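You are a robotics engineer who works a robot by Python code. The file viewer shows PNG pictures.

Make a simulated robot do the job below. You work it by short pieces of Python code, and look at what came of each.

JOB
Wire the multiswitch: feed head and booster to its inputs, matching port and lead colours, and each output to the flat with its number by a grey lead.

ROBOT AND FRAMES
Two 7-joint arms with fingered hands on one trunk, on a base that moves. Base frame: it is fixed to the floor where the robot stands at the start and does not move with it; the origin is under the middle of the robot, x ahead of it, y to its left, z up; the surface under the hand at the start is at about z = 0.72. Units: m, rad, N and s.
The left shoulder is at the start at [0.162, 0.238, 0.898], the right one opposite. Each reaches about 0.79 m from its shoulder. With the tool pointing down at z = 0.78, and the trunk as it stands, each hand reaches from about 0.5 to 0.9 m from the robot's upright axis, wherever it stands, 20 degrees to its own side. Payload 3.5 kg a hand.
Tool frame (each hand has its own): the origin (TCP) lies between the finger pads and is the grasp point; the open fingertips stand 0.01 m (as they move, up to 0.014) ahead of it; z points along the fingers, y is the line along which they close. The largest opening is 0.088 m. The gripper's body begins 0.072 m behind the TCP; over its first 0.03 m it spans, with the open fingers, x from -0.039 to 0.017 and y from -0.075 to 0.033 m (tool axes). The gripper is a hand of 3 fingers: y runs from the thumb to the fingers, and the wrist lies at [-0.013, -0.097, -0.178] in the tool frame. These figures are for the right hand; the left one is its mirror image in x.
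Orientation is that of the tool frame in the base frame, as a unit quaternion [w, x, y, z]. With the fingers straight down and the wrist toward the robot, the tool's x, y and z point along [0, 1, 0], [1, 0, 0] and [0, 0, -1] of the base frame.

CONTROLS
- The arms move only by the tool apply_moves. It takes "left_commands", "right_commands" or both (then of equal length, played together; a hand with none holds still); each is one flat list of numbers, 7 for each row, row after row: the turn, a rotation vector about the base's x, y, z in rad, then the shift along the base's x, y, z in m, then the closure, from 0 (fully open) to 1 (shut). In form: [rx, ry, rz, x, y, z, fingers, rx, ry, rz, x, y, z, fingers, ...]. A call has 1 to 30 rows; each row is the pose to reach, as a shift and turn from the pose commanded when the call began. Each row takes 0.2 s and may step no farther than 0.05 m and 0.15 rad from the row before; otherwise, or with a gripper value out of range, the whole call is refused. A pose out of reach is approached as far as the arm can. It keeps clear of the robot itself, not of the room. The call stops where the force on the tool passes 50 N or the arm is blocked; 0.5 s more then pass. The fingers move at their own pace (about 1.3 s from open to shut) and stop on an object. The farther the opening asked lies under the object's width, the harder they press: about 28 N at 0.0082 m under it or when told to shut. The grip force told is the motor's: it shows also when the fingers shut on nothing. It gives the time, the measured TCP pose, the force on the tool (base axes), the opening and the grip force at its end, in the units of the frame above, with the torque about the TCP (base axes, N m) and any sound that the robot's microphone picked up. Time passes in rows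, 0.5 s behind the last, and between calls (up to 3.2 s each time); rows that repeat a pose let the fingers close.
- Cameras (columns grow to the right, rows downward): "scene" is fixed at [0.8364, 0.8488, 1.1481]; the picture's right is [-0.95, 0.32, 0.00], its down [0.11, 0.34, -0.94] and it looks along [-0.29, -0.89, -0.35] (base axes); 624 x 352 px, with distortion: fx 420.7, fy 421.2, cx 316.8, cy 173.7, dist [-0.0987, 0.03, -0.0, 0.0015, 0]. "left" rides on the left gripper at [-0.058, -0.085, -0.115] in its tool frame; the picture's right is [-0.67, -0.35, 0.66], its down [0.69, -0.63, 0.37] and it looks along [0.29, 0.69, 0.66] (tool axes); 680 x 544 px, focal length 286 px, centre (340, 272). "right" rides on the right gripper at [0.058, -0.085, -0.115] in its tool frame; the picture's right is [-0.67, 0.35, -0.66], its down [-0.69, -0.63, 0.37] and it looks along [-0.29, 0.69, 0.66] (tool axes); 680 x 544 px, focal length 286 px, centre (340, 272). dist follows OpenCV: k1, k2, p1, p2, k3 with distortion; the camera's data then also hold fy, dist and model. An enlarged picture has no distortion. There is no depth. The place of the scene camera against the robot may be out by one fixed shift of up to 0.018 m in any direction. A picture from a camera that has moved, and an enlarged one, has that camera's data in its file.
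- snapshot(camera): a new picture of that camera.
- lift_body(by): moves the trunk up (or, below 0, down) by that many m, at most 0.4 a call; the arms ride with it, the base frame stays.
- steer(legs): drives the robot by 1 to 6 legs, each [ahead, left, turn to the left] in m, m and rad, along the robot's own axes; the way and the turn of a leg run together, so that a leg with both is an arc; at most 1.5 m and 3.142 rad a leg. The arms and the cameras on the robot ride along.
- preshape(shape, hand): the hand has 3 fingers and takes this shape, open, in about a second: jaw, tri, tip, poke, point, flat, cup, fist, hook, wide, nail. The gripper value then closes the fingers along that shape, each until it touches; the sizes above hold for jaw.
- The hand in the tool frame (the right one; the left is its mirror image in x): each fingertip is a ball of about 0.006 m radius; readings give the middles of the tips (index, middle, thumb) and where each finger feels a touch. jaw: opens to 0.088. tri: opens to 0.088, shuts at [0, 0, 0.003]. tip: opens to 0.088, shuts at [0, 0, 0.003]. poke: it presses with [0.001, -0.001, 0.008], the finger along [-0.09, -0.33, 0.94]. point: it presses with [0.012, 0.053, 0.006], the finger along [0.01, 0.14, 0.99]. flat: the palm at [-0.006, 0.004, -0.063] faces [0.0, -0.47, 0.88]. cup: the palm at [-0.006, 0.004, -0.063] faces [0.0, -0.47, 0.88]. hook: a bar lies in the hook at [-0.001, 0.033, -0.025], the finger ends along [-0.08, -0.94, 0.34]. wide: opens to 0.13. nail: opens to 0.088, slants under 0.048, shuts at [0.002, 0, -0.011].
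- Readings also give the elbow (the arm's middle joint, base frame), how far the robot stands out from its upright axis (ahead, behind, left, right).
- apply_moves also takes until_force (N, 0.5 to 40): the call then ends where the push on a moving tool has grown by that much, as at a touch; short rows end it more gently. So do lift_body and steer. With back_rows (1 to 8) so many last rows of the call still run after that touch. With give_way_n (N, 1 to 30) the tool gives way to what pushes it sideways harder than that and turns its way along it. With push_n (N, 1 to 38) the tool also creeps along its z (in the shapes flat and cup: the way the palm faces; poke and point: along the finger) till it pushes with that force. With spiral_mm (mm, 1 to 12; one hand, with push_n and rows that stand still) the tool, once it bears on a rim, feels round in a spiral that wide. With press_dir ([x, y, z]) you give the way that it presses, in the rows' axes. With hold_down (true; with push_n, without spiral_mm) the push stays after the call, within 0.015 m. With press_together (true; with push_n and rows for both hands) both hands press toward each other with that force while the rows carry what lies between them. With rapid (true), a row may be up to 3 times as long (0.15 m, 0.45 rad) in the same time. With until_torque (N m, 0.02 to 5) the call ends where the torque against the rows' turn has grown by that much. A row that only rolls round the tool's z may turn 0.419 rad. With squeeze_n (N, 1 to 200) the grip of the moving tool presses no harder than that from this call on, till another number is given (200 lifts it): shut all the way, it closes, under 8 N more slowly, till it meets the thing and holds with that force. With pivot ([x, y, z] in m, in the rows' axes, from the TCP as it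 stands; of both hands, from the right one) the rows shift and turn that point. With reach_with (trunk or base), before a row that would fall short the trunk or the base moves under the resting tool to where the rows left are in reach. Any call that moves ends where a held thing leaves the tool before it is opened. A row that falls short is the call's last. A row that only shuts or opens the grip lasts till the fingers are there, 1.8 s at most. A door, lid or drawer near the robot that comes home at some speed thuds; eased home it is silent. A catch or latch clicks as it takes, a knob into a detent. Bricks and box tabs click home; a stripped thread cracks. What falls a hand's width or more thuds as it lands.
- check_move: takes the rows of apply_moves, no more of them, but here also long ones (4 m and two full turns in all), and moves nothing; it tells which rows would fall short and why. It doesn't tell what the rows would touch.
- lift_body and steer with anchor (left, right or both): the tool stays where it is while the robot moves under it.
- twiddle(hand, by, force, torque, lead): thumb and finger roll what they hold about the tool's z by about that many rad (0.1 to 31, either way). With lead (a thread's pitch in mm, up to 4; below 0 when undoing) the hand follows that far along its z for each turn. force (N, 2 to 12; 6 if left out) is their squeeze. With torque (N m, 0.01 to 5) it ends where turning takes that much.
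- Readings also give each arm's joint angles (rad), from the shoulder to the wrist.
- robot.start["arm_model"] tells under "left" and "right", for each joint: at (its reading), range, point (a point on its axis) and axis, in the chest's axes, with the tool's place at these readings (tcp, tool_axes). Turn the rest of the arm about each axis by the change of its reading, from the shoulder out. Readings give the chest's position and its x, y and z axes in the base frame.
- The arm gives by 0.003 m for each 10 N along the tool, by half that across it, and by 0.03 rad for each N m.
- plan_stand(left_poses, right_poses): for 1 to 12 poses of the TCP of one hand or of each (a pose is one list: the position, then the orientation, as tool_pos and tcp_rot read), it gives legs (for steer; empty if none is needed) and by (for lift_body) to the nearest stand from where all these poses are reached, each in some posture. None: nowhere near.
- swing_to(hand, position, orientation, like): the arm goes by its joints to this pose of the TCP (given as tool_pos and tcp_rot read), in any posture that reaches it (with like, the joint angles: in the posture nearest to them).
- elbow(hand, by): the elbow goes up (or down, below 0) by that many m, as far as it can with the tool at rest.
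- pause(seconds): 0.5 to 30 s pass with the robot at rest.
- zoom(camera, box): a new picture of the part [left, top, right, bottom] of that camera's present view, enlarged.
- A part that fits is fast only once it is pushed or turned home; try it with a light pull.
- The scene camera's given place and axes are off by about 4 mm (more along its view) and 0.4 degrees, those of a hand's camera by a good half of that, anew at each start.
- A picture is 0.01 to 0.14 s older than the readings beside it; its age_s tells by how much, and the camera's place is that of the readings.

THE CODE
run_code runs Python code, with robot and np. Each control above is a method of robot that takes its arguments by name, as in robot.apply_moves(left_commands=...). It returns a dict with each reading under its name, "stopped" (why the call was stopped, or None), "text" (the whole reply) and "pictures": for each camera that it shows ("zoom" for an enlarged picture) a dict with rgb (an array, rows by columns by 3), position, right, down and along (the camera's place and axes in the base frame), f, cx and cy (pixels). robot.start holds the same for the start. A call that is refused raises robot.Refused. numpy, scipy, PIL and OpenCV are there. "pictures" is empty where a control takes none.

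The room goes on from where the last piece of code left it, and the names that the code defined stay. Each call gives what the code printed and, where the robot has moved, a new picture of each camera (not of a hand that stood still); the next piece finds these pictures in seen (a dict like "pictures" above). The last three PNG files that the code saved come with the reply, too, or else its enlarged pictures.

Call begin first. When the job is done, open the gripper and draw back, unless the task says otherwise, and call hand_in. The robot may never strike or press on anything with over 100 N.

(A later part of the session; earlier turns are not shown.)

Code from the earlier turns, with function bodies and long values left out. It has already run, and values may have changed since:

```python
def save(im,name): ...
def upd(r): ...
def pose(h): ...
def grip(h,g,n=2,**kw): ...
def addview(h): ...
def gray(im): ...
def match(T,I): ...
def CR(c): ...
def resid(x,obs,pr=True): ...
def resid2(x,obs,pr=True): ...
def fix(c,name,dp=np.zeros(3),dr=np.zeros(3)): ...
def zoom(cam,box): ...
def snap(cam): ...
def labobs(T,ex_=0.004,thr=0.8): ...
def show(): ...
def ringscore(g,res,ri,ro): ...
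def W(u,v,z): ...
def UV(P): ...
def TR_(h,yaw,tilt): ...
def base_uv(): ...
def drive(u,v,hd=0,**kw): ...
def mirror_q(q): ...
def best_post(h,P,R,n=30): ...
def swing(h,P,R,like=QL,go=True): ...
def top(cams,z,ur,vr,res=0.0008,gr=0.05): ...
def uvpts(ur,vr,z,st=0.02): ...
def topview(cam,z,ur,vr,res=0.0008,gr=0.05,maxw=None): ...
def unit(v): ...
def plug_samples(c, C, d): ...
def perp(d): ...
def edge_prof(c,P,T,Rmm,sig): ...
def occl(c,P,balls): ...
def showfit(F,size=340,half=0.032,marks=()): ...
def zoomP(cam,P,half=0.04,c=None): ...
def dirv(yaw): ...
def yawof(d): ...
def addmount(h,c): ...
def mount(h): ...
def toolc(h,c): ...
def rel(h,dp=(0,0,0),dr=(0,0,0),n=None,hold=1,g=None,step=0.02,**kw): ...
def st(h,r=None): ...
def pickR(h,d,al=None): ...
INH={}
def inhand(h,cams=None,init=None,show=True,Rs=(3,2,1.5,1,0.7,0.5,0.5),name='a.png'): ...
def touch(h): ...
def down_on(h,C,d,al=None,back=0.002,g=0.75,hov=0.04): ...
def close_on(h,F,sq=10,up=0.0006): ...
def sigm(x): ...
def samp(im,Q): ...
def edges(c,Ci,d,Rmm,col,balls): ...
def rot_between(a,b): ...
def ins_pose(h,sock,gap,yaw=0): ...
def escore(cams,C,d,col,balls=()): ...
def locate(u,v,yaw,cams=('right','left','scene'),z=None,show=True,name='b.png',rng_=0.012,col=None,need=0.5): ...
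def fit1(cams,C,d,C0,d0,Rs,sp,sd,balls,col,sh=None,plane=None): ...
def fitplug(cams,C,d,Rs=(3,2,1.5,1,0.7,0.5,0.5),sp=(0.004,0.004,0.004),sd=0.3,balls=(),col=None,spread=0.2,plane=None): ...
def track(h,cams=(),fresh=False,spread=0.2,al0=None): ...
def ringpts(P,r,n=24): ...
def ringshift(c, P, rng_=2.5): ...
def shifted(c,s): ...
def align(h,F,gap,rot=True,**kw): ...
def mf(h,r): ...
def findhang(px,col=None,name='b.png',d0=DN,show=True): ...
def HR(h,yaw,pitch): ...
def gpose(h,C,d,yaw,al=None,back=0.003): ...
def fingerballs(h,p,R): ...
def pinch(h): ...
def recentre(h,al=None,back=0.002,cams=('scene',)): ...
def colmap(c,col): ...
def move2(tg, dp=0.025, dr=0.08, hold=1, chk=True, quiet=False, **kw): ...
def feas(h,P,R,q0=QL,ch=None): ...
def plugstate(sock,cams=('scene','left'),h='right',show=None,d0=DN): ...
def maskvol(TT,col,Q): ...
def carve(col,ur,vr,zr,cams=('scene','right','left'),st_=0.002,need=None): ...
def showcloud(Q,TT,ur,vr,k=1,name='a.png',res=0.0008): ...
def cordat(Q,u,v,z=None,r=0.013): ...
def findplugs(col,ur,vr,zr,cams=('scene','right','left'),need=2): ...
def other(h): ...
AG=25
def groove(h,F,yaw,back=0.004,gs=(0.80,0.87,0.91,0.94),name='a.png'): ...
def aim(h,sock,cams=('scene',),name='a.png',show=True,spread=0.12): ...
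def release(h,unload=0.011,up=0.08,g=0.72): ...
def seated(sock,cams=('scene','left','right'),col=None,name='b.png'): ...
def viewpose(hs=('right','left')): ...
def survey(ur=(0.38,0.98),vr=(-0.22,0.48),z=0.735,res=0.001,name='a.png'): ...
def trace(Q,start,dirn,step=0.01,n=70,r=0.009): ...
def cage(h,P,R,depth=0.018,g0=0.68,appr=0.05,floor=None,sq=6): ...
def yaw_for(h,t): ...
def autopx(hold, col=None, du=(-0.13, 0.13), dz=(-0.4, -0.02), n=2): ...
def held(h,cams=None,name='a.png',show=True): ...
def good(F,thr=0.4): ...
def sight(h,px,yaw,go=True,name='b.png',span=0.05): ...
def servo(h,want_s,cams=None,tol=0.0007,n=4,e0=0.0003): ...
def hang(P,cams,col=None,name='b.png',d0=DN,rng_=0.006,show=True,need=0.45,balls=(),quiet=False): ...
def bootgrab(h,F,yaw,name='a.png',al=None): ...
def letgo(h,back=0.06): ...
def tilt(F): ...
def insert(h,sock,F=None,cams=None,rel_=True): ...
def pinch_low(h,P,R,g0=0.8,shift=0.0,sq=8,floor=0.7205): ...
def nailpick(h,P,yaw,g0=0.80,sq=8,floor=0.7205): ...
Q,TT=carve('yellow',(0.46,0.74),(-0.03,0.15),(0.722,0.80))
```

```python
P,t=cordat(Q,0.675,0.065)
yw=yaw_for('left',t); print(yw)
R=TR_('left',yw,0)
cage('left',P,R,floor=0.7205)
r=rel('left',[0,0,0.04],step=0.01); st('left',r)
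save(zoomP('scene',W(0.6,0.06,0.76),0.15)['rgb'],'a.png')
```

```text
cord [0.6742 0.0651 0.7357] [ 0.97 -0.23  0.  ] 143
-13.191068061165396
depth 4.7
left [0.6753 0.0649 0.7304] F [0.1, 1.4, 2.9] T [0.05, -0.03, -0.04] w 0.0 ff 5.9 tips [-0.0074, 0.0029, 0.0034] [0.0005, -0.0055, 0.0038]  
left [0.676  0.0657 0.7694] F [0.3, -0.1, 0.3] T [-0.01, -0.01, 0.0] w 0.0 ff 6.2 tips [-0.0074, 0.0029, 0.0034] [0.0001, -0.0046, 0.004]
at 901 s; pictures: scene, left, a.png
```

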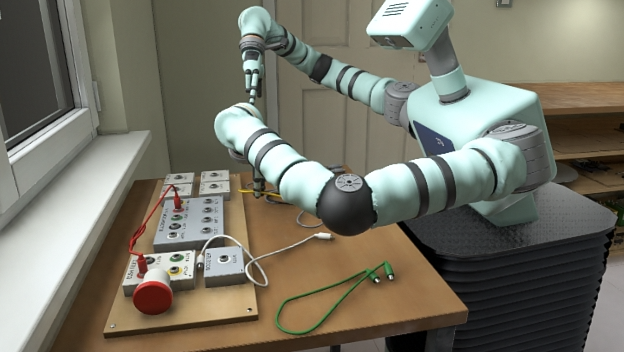

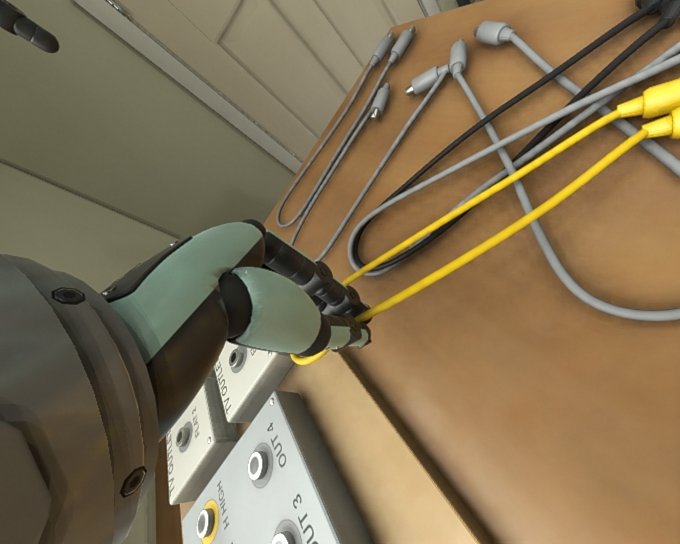

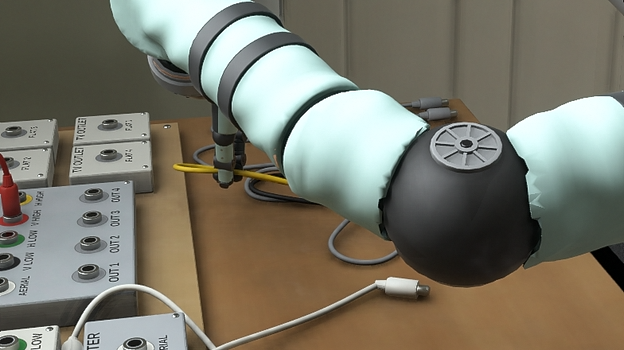

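```python
R=pose('left')[1]
move2({'left':[(W(0.65,0.10,0.88),R),(W(0.60,0.15,0.97),R),(W(0.58,0.20,1.03),R)]},dp=0.012)
upd(robot.pause(seconds=1.5))
save(zoomP('scene',W(0.58,0.18,0.85),0.2)['rgb'],'a.png')
```

```text
left [0.5789 0.1991 1.0303] err 0.0015 0.2 F [0.4, 0.3, -0.6] q [ 2.17  1.   -0.72  1.6  -1.6   2.05  2.05]
at 909 s; pictures: scene, left, a.png
```

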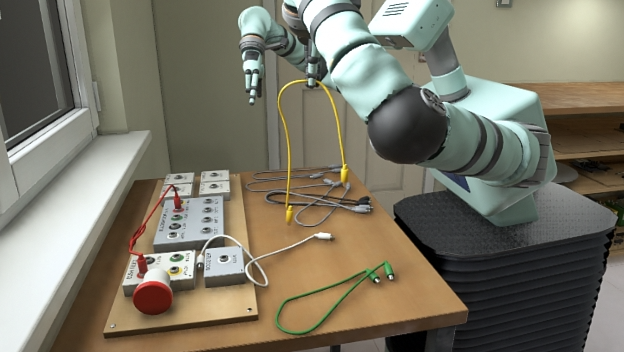

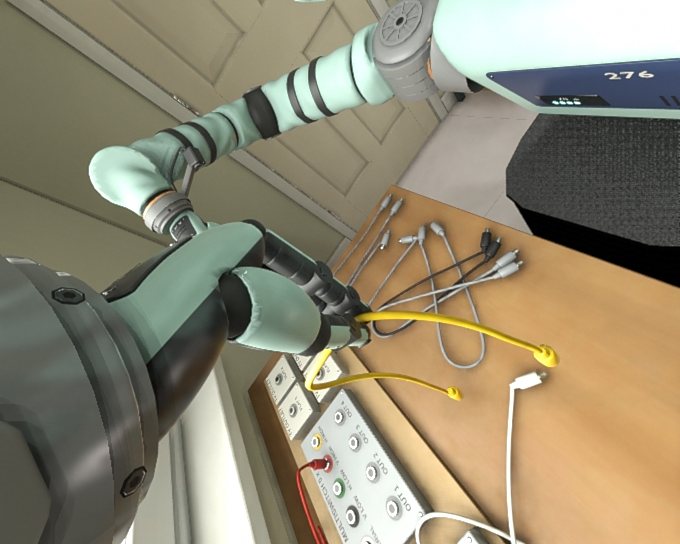

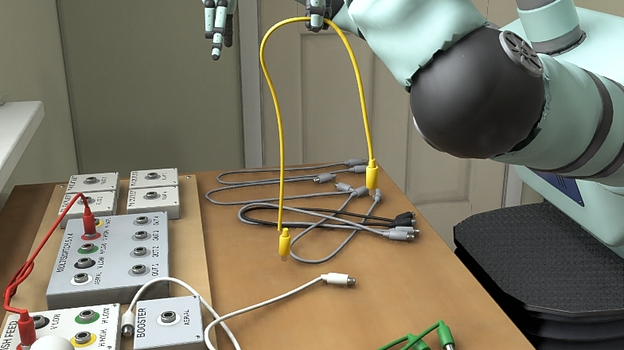

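```python
R=TR_('left',25,0)
move2({'left':[(W(0.48,0.28,1.02),R)]},dp=0.015)
upd(robot.pause(seconds=1.5))
move2({'left':[(W(0.48,0.28,0.985),R),(W(0.52,0.28,0.92),R)]},dp=0.008)
save(zoomP('scene',W(0.55,0.28,0.80),0.18)['rgb'],'a.png')
```

```text
left [0.4796 0.2817 1.0191] err 0.0020 0.2 F [-0.2, 0.4, 0.3] q [ 2.06  1.43 -0.39  2.13 -1.58  1.97  2.88]
left [0.5208 0.2797 0.9207] err 0.0011 0.1 F [-0.5, -0.2, 0.2] q [ 1.67  1.48 -0.35  2.3  -1.63  1.68  2.9 ]
at 920 s; pictures: scene, left, a.png
```

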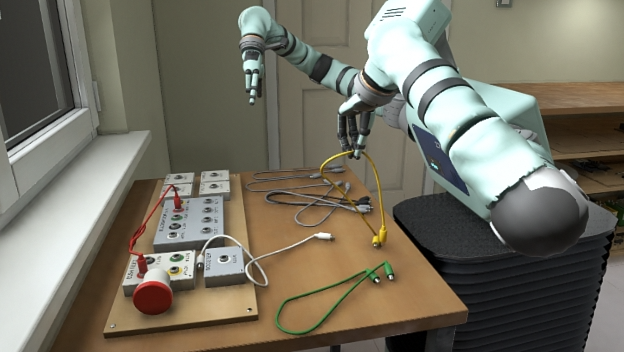

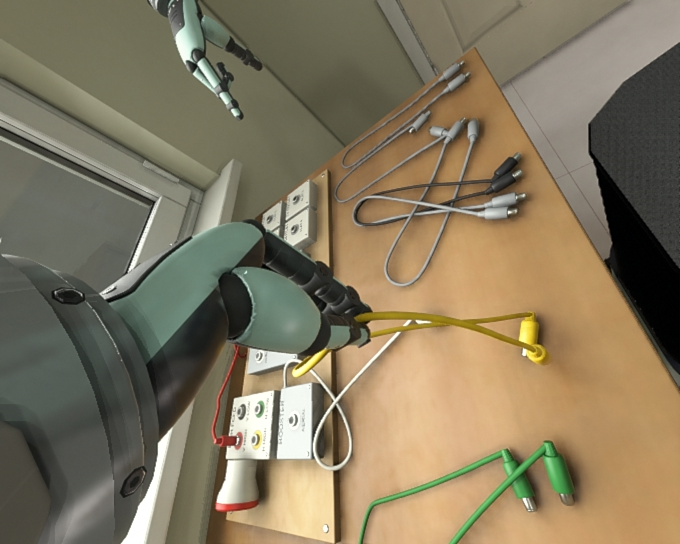

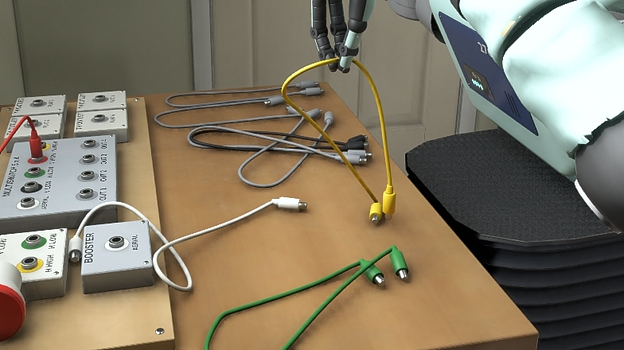

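```python
R=TR_('left',5,0)
move2({'left':[(W(0.58,0.28,0.85),R),(W(0.63,0.28,0.78),R),(W(0.64,0.28,0.745),R)]},dp=0.012)
grip('left',0.6,3,squeeze_n=200); rel('left',[0,0,0.08])
viewpose()
survey((0.39,0.80),(-0.22,0.47),0.7275)
```

```text
left [0.639  0.2799 0.7461] err 0.0015 0.1 F [0.7, 0.2, 1.4] q [ 1.37  1.23 -0.66  1.95 -1.76  1.46  2.2 ]
at 937 s; pictures: scene, left, a.png
```

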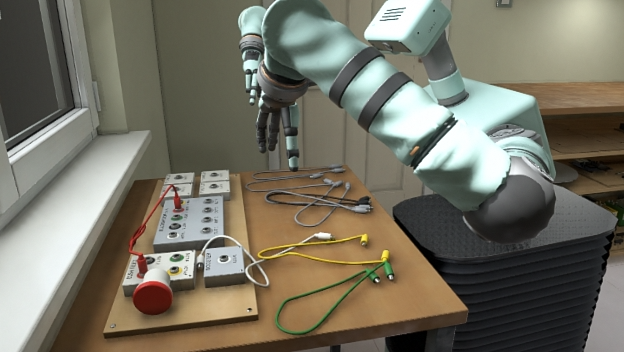

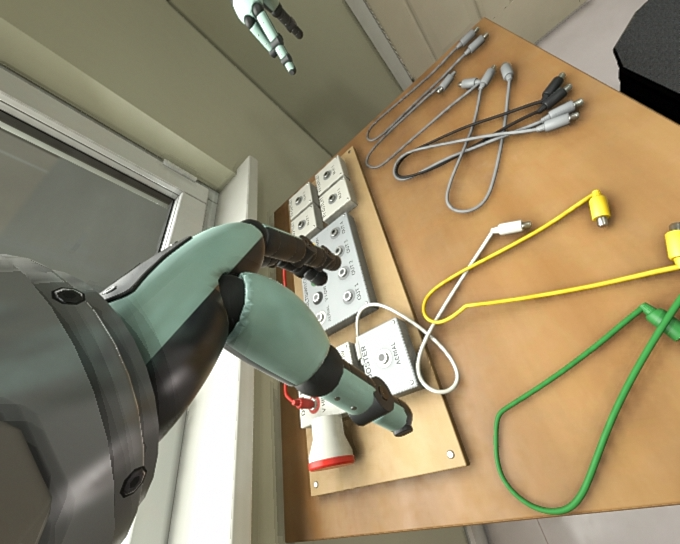

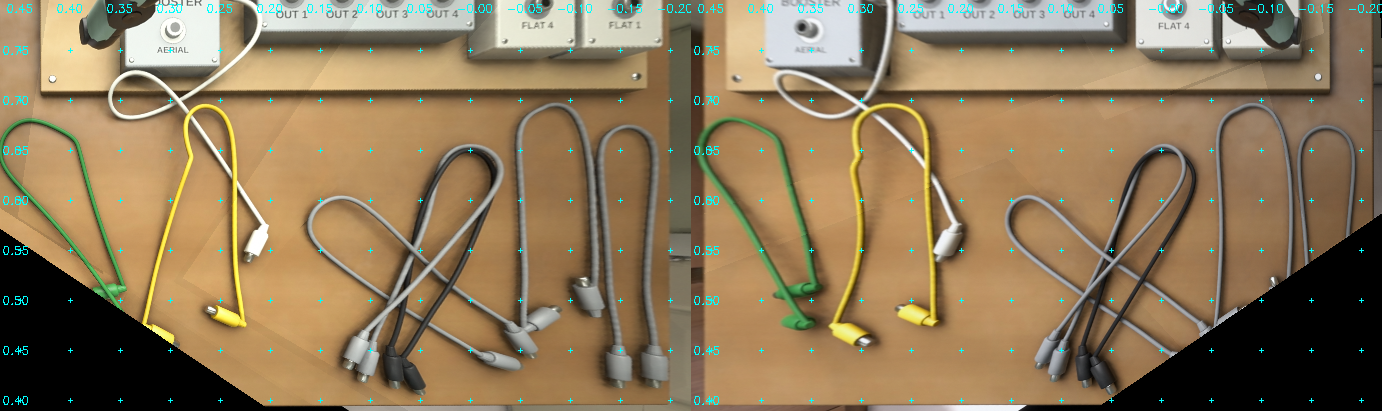

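```python
ur,vr=(0.42,0.68),(-0.05,0.14)
Qg,TT=carve('grey',ur,vr,(0.722,0.77),st_=0.0015)
Qk,_=carve('black',ur,vr,(0.722,0.77),st_=0.0015)
print(len(Qg),len(Qk))
showcloud(Qg,TT,ur,vr,res=0.0005,name='a.png'); showcloud(Qk,TT,ur,vr,res=0.0005,name='b.png')
for u,v in [(0.65,0.0),(0.62,-0.025),(0.60,-0.01),(0.58,0.01),(0.56,0.03),(0.54,0.045),(0.60,0.04),(0.57,0.05)]: cordat(Qg,u,v,0.738,r=0.009)
print()
for u,v in [(0.62,-0.03),(0.60,-0.02),(0.58,-0.01),(0.56,0.0),(0.53,0.015),(0.48,0.04)]: cordat(Qk,u,v,0.728,r=0.009)
```

```text
24413 11184
cord [0.6491 0.0013 0.7372] [-0.44  0.22  0.87] 286
cord [ 0.6225 -0.023   0.7318] [ 0.92 -0.39 -0.02] 187
cord [ 0.5997 -0.0098  0.7326] [ 0.8  -0.59 -0.02] 176
cord [0.5783 0.0078 0.733 ] [ 0.75 -0.66 -0.03] 176
cord [0.5586 0.0255 0.7333] [ 0.74 -0.67  0.  ] 167
cord [0.5387 0.0478 0.7335] [-0.03 -0.87 -0.49] 515
cord [0.5992 0.038  0.7257] [ 0.95 -0.31 -0.04] 246
cord [0.5694 0.0477 0.7268] [ 0.94 -0.35 -0.03] 159

cord [ 0.62   -0.0283  0.724 ] [0.84 0.44 0.33] 136
cord [ 0.598  -0.0239  0.7236] [ 0.93 -0.38 -0.02] 89
cord [ 0.5784 -0.0137  0.723 ] [ 0.88 -0.47  0.03] 77
cord [ 0.5587 -0.0032  0.7261] [ 0.85 -0.52 -0.05] 115
cord [0.5294 0.0142 0.7289] [ 0.81 -0.58 -0.1 ] 122
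cord [0.4828 0.0421 0.727 ] [ 0.85 -0.43  0.29] 209
at 940 s; pictures: a.png, b.png
```

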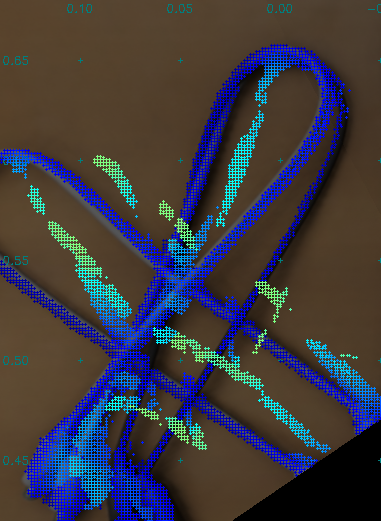

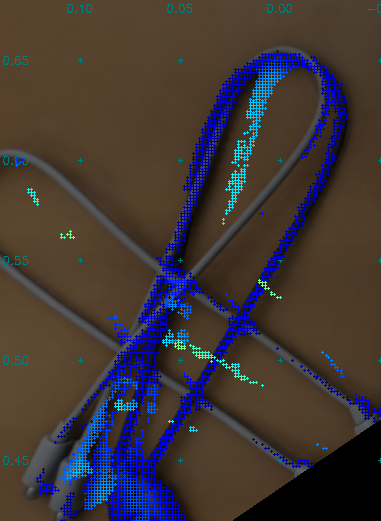

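```python
P,t=cordat(Qg,0.566,0.019,0.733,r=0.009)
yw=yaw_for('right',t); print(yw)
nailpick('right',P,yw,g0=0.82)
rel('right',[0,0,0.07],step=0.008)
upd(robot.pause(seconds=0.5))
save(zoomP('scene',W(0.56,0.04,0.76),0.15)['rgb'],'a.png'); save(zoomP('left',W(0.56,0.04,0.76),0.15)['rgb'],'b.png')
```

```text
cord [0.5656 0.0191 0.7332] [ 0.73 -0.68 -0.01] 167
-43.06522407069624
down [0.5664 0.0191 0.7161] True
right [0.5665 0.0192 0.7331] F [-0.6, -0.4, 0.4] T [-0.04, 0.02, 0.0] w 0.0 ff 7.7 tips [0.0033, 0.0012, -0.0109] [0.0021, -0.0048, -0.012]
at 955 s; pictures: scene, right, a.png, b.png
```

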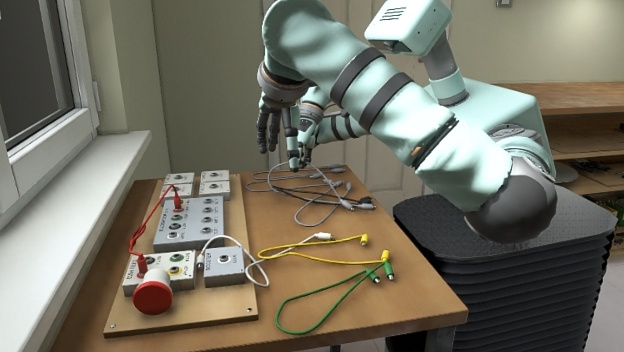

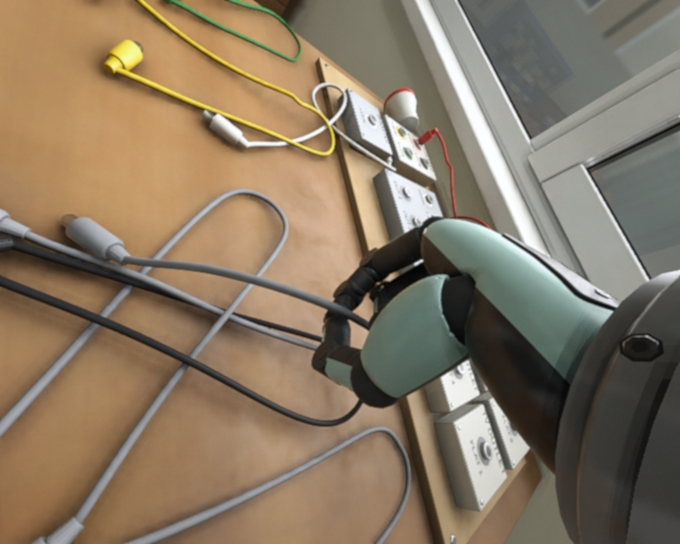

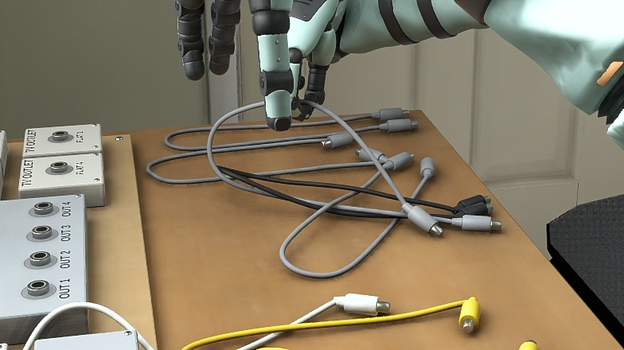

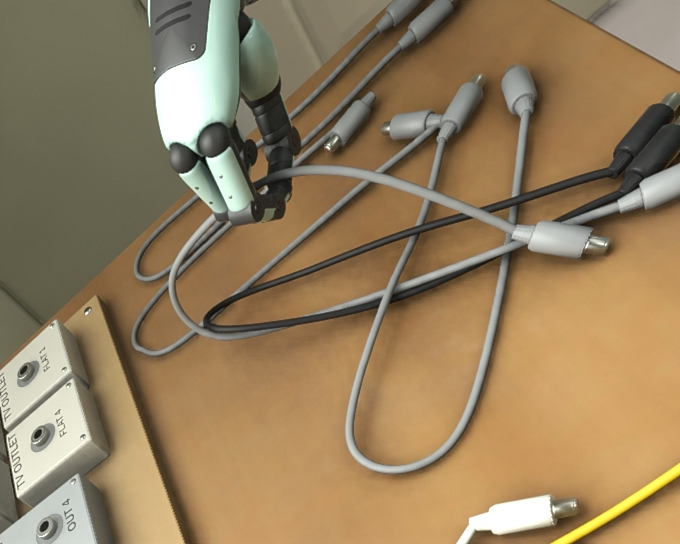

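```python
R=TR_('right',-25,0)
move2({'right':[(W(0.66,0.03,0.86),R),(W(0.72,0.04,0.93),R)]},dp=0.008)
upd(robot.pause(seconds=0.5))
save(zoomP('scene',W(0.6,0.04,0.80),0.18)['rgb'],'a.png'); save(zoomP('left',W(0.6,0.04,0.78),0.18)['rgb'],'b.png')
```

```text
right [0.7201 0.0406 0.9308] err 0.0010 0.3 F [-0.2, 0.5, 1.0] q [ 1.83  0.87 -0.48  1.52 -2.29  2.06  2.35]
at 964 s; pictures: scene, right, a.png, b.png
```

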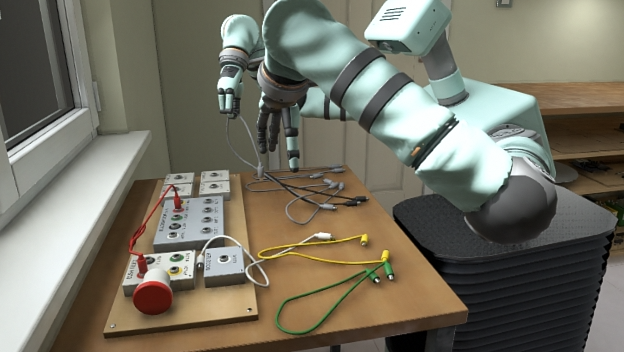

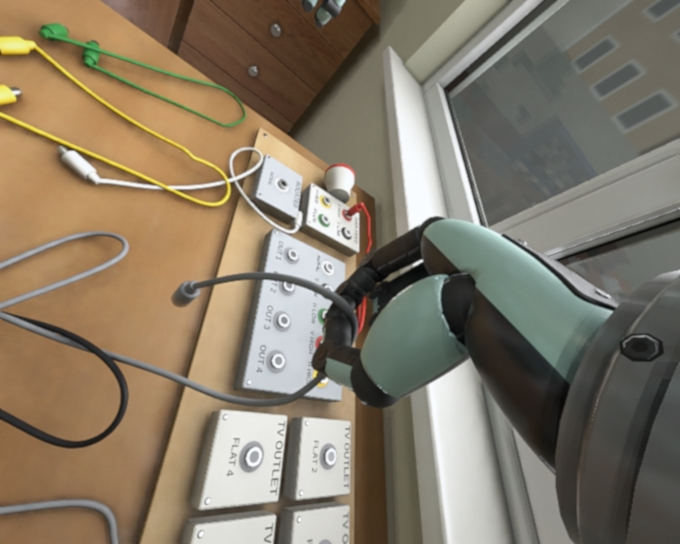

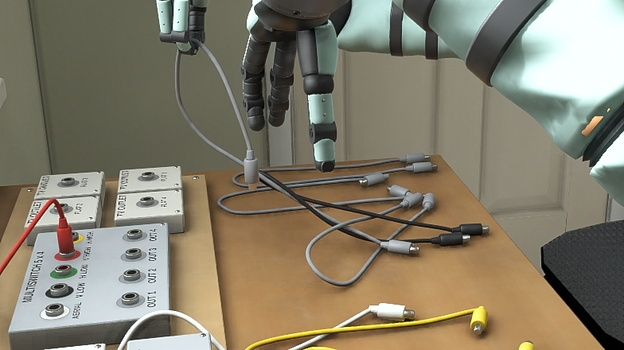

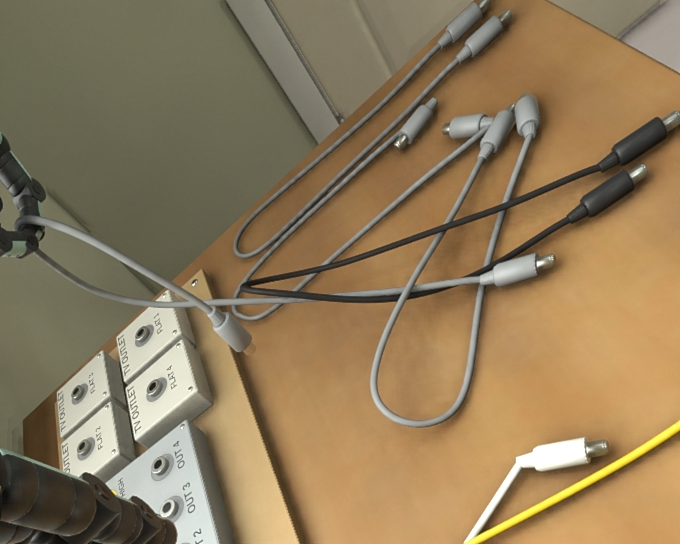

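```python
move2({'right':[(W(0.73,0.05,1.03),R)]},dp=0.008)
upd(robot.pause(seconds=0.5))
save(zoomP('scene',W(0.6,0.04,0.84),0.2)['rgb'],'a.png'); save(zoomP('left',W(0.6,0.04,0.78),0.18)['rgb'],'b.png')
```

```text
right [0.7309 0.0504 1.0293] err 0.0012 0.1 F [-0.4, 0.0, -0.6] q [ 2.16  0.83 -0.6   1.18 -2.27  2.17  2.2 ]
at 969 s; pictures: scene, right, a.png, b.png
```

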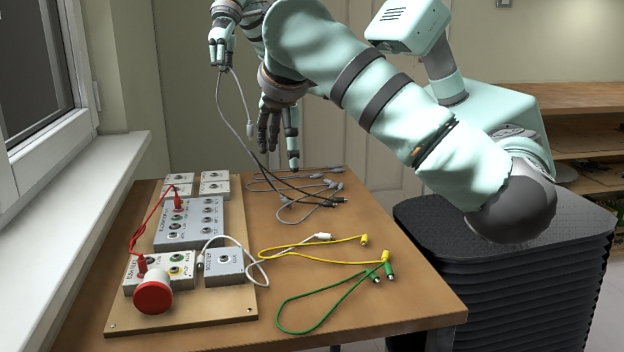

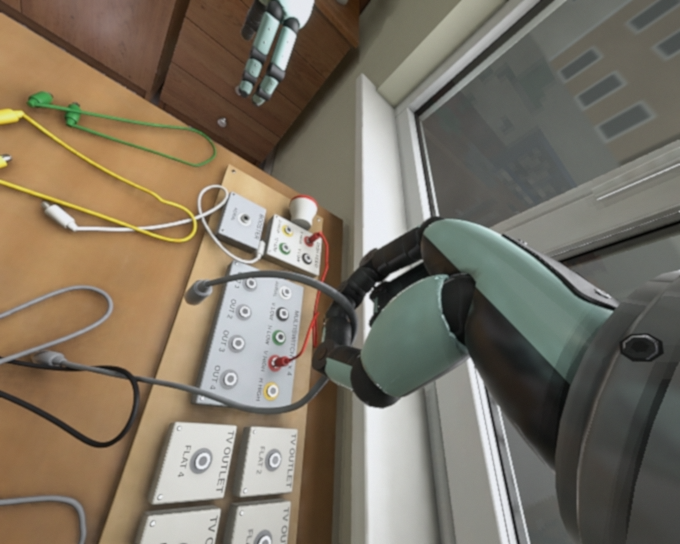

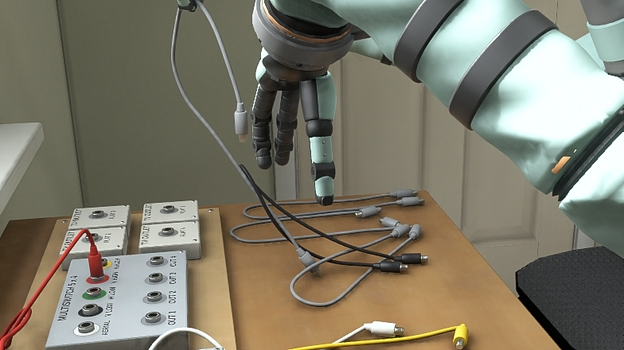

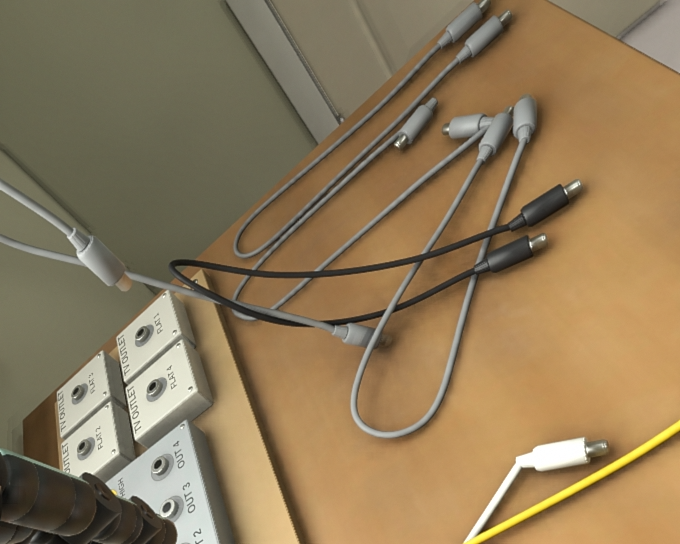

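```python
move2({'right':[(W(0.70,0.05,1.13),R)]},dp=0.008)
upd(robot.pause(seconds=1))
save(zoomP('scene',W(0.6,0.04,0.84),0.2)['rgb'],'a.png'); save(zoomP('left',W(0.6,0.04,0.80),0.18)['rgb'],'b.png')
```

```text
right [0.6998 0.0486 1.1297] err 0.0015 0.4 F [-0.3, 0.4, 0.0] q [ 2.49  0.8  -0.74  0.89 -2.26  2.33  2.06]
at 976 s; pictures: scene, right, a.png, b.png
```

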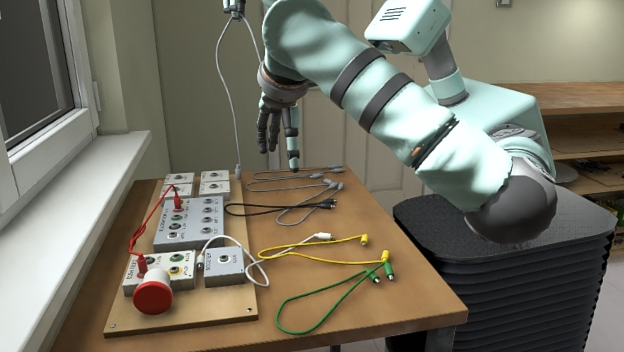

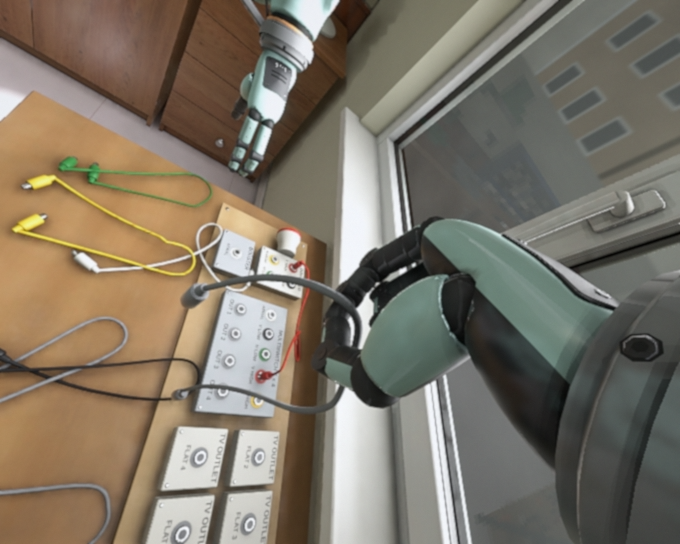

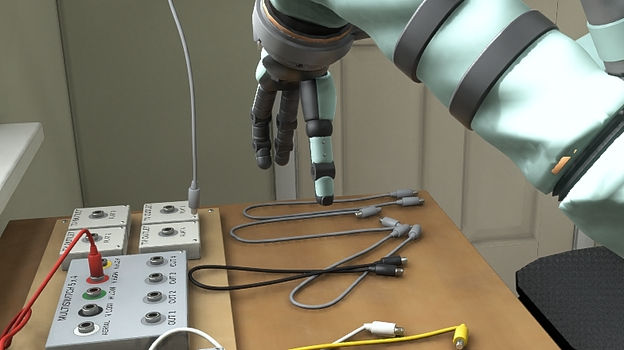

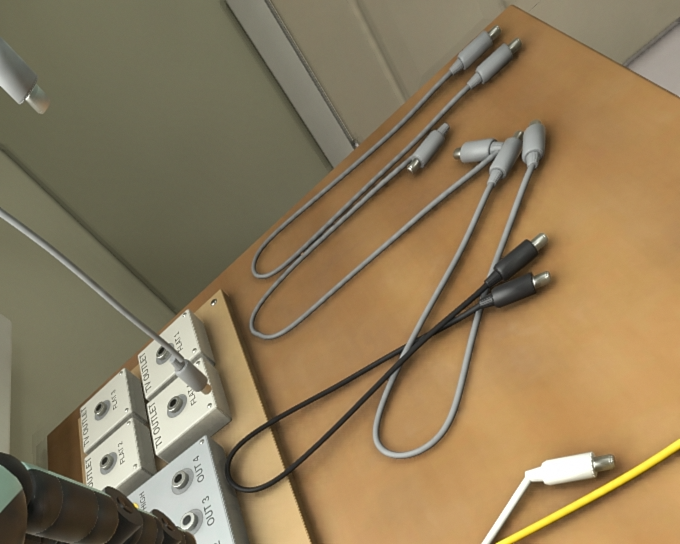

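```python
R=TR_('right',-10,0)
move2({'right':[(W(0.60,-0.04,1.13),R),(W(0.48,-0.10,1.12),R)]},dp=0.015)
upd(robot.pause(seconds=2))
save(zoomP('scene',W(0.5,-0.1,0.84),0.2)['rgb'],'a.png'); save(zoomP('left',W(0.5,-0.1,0.80),0.18)['rgb'],'b.png')
```

```text
right [ 0.4809 -0.0995  1.1202] err 0.0010 0.3 F [0.8, -0.4, -0.4] q [ 2.27  1.43 -0.42  1.65 -1.76  2.57  2.12]
at 986 s; pictures: scene, right, a.png, b.png
```

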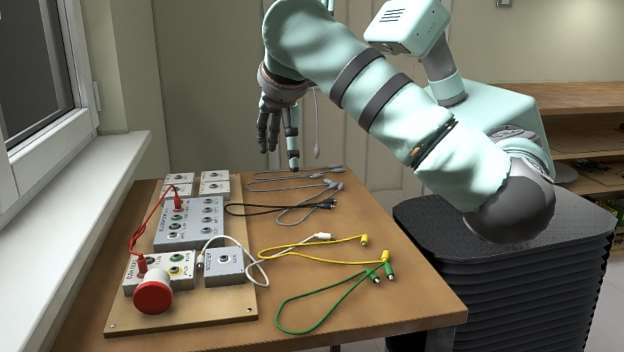

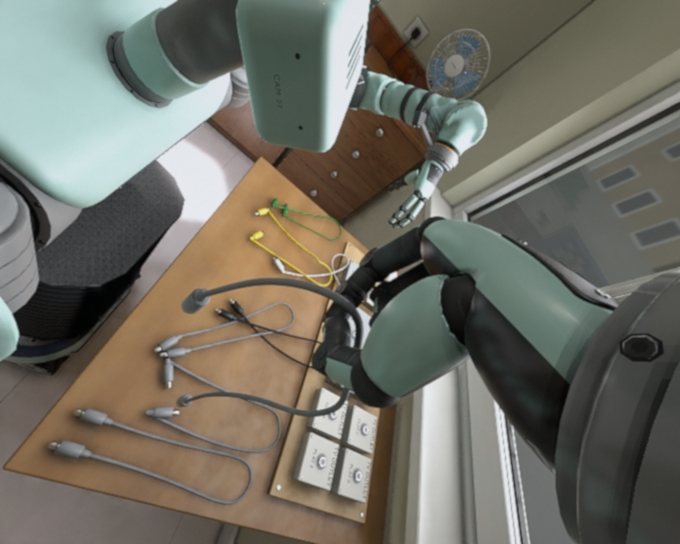

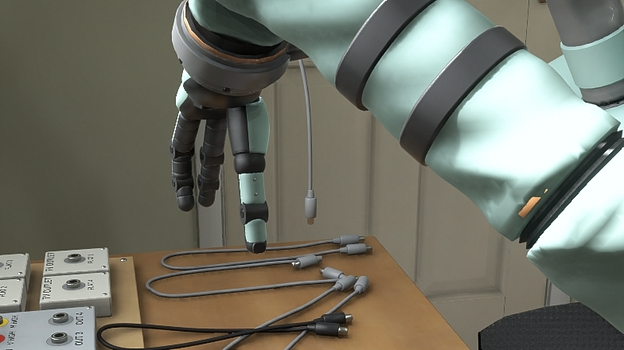

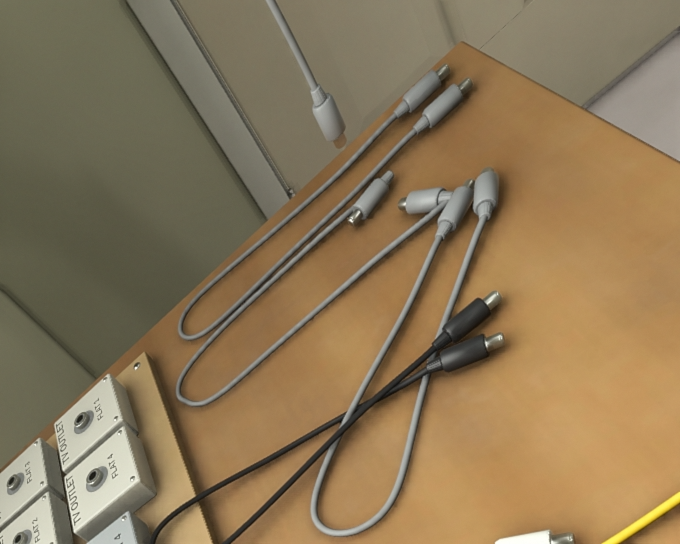

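```python
move2({'right':[(W(0.45,-0.10,1.06),R),(W(0.46,-0.10,1.035),R),(W(0.56,-0.09,0.97),R),(W(0.63,-0.08,0.88),R)]},dp=0.01)
upd(robot.pause(seconds=1))
save(zoomP('scene',W(0.55,-0.1,0.80),0.18)['rgb'],'a.png'); save(zoomP('left',W(0.55,-0.1,0.78),0.18)['rgb'],'b.png')
```

```text
right [ 0.6296 -0.0801  0.8809] err 0.0010 0.1 F [-0.6, 0.3, 0.2] q [ 1.4   1.28 -0.25  1.86 -1.85  1.98  2.09]
at 998 s; pictures: scene, right, a.png, b.png
```

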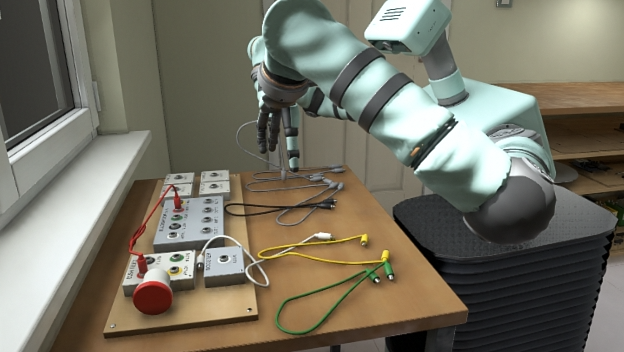

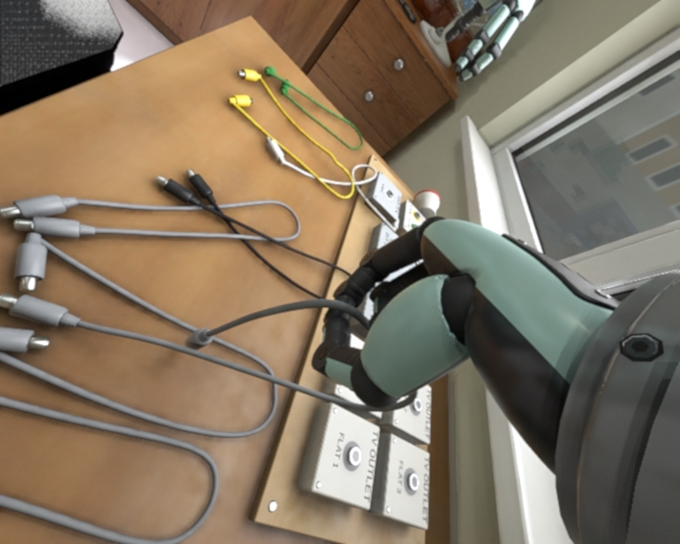

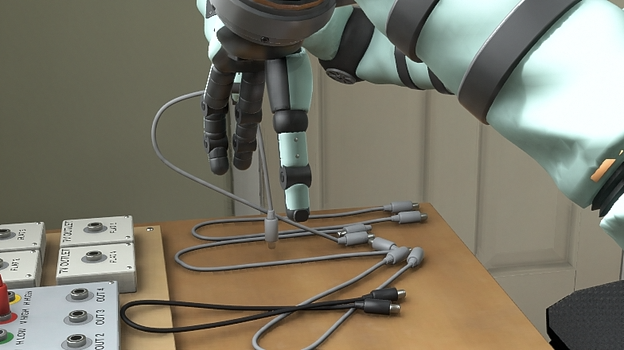

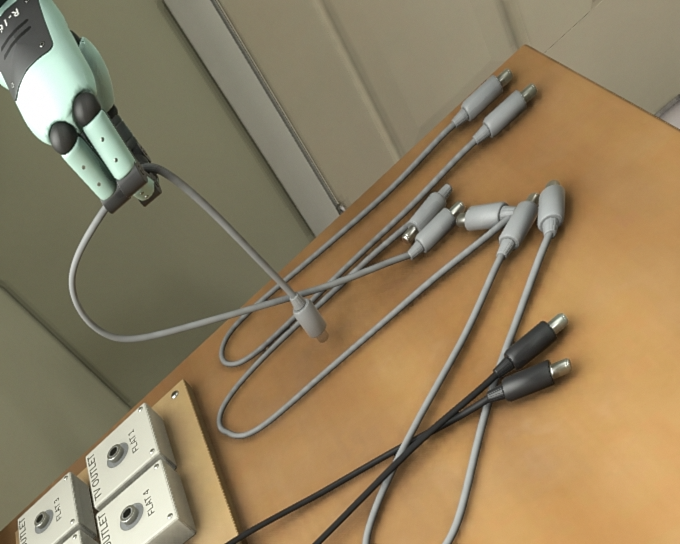

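```python
move2({'right':[(W(0.575,-0.05,0.875),R),(W(0.58,-0.05,0.85),R),(W(0.62,-0.04,0.79),R),(W(0.635,-0.035,0.738),R)]},dp=0.01)
grip('right',0.65,3,squeeze_n=200); rel('right',[0,0,0.08])
viewpose()
survey((0.39,0.80),(-0.22,0.25),0.7275)
```

```text
right [ 0.6357 -0.0364  0.7363] err 0.0023 0.1 F [-0.8, 0.7, 0.8] q [ 1.13  1.1  -0.34  1.99 -2.02  1.7   2.18]
at 1016 s; pictures: scene, right, a.png
```

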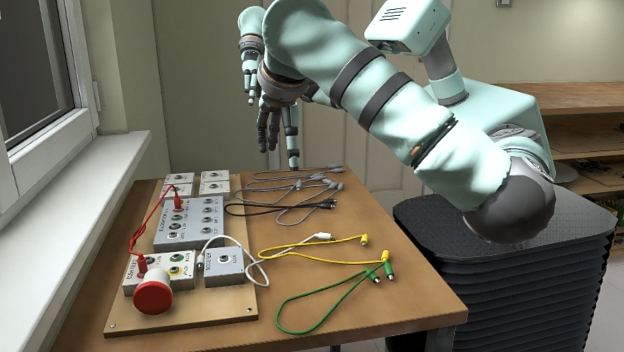

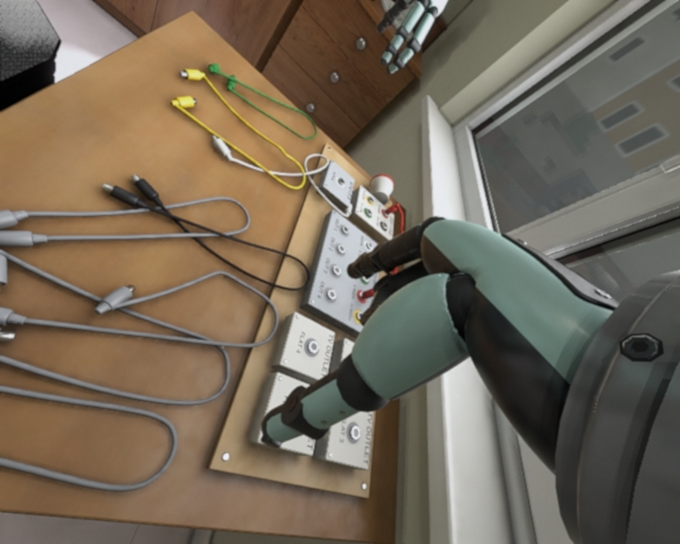

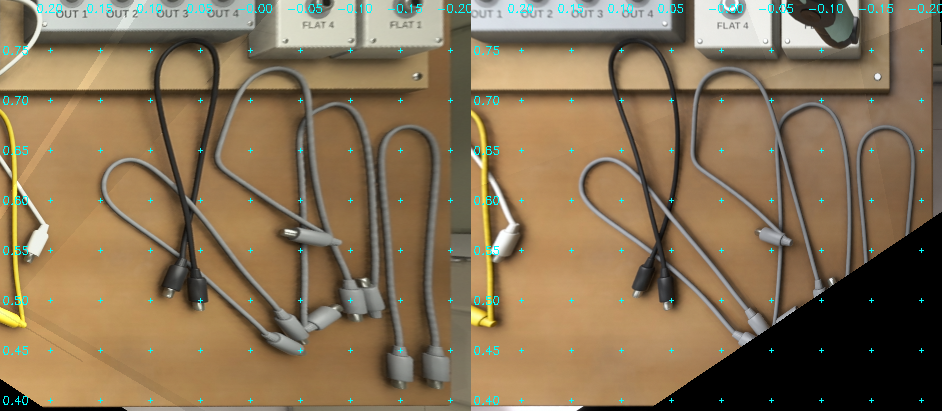

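```python
COL='black'
ur,vr=(0.50,0.78),(0.02,0.13)
Qk,TT=carve('black',ur,vr,(0.722,0.76),st_=0.0015)
for u,v in [(0.70,0.10),(0.68,0.097),(0.66,0.09),(0.64,0.083),(0.68,0.045),(0.66,0.047)]: cordat(Qk,u,v,0.733,r=0.009)
P,t=cordat(Qk,0.675,0.095,0.733,r=0.012)
yw=yaw_for('right',t); print(yw)
nailpick('right',P,yw)
rel('right',[0,0,0.05],step=0.008)
```

```text
cord [0.6996 0.0987 0.7339] [0.96 0.26 0.1 ] 140
cord [0.6822 0.0942 0.7325] [0.96 0.28 0.09] 95
cord [0.6609 0.0875 0.731 ] [0.96 0.28 0.02] 98
cord [0.6412 0.0818 0.7303] [ 0.96  0.28 -0.01] 116
cord [0.682  0.0432 0.7296] [ 0.98 -0.01  0.18] 110
cord [0.6606 0.0443 0.726 ] [ 0.99 -0.09  0.13] 134
cord [0.676  0.0922 0.732 ] [0.95 0.3  0.08] 130
17.521927702333045
down [0.6779 0.0934 0.7154] True
right [0.6775 0.0933 0.7315] F [0.3, -0.1, -0.3] T [0.02, 0.01, 0.02] w 0.0 ff 8.0 tips [0.0044, 0.0031, -0.0114] [0.0021, -0.0081, -0.0124]
at 1030 s; pictures: scene, right, 1703_zoom.png, 1705_zoom.png, 1707_zoom.png
```

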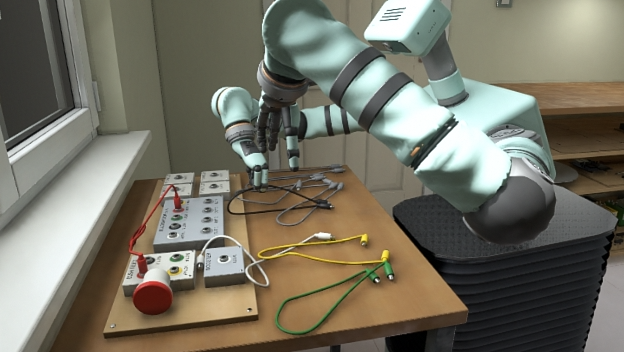

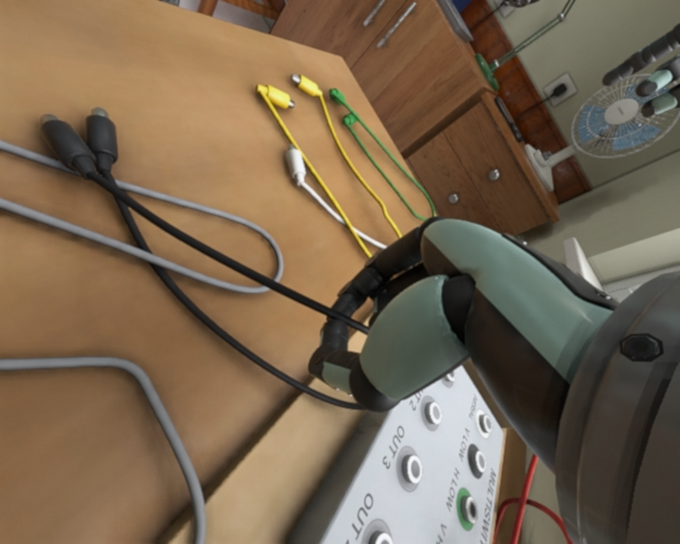

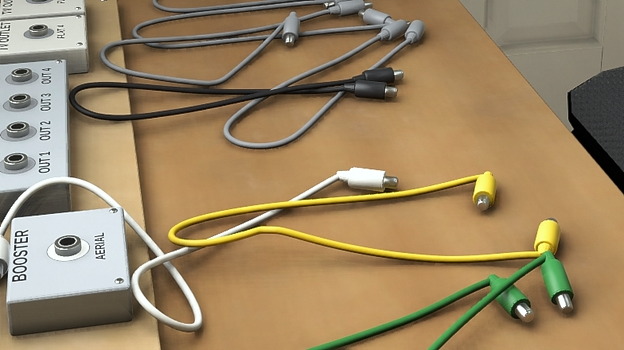

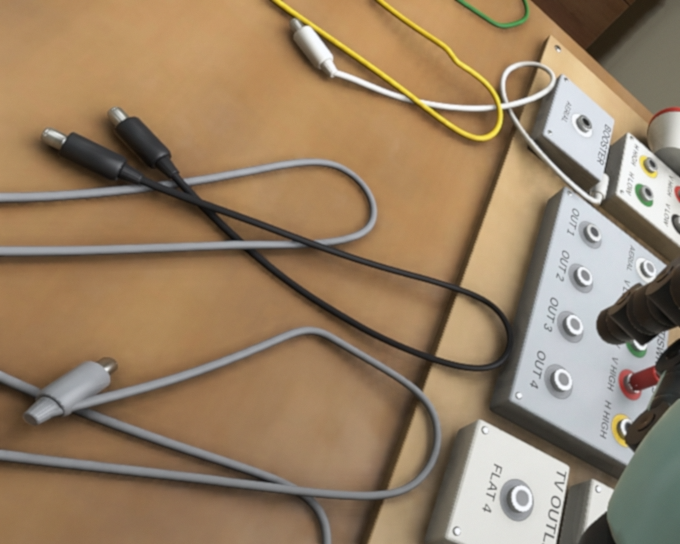

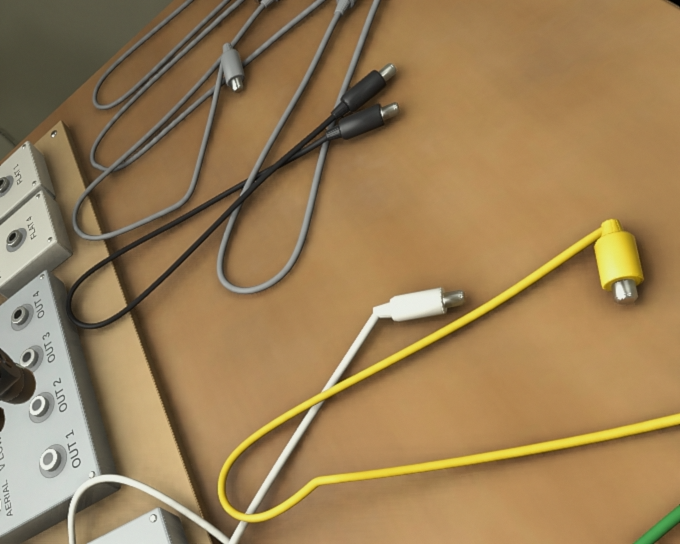

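```python
R=TR_('right',17,0)
move2({'right':[(W(0.72,0.09,0.88),R),(W(0.73,0.08,1.0),R),(W(0.70,0.08,1.10),R)]},dp=0.009)
upd(robot.pause(seconds=1.5))
save(zoomP('scene',W(0.66,0.08,0.90),0.22)['rgb'],'a.png'); save(zoomP('left',W(0.64,0.08,0.82),0.18)['rgb'],'b.png')
```

```text
right hand would fall short: row 29, 30 (row 29: the arm is stretched; short by 0.008 m and 0.0 rad; the last pose is in reach with the trunk moved by 0.05 m; with reach_with the robot looks for a place from which the rows are in reach)
right fingertips at the last pose, as now bent (base frame): [[0.699, 0.005, 1.111], [0.711, 0.002, 1.149], [0.703, -0.005, 1.112]]
Traceback (most recent call last):
  File "code111", line 2, in <module>
    move2({'right':[(W(0.72,0.09,0.88),R),(W(0.73,0.08,1.0),R),(W(0.70,0.08,1.10),R)]},dp=0.009)
    ~~~~~^^^^^^^^^^^^^^^^^^^^^^^^^^^^^^^^^^^^^^^^^^^^^^^^^^^^^^^^^^^^^^^^^^^^^^^^^^^^^^^^^^^^^^^
  File "code52", line 15, in move2
    if not t.startswith('every'): print(t); raise RuntimeError('unreachable')
                                            ^^^^^^^^^^^^^^^^^^^^^^^^^^^^^^^^^
RuntimeError: unreachable
at 1032 s; pictures: scene
```

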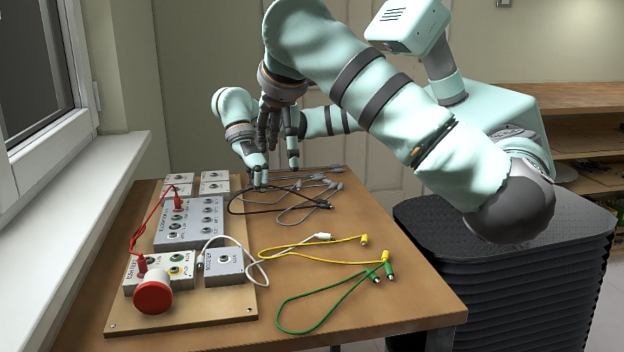

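```python
move2({'right':[(W(0.72,0.09,0.88),R),(W(0.73,0.08,1.0),HR('right',15,15)),(W(0.69,0.08,1.10),HR('right',15,30))]},dp=0.009)
upd(robot.pause(seconds=1.5))
save(zoomP('scene',W(0.66,0.08,0.90),0.22)['rgb'],'a.png'); save(zoomP('left',W(0.64,0.08,0.82),0.18)['rgb'],'b.png')
```

```text
right [0.6889 0.0813 1.1005] err 0.0018 0.3 F [0.5, 0.0, -0.2] q [ 2.2   0.75 -0.47  0.89 -1.67  2.12  1.69]
at 1045 s; pictures: scene, right, a.png, b.png
```

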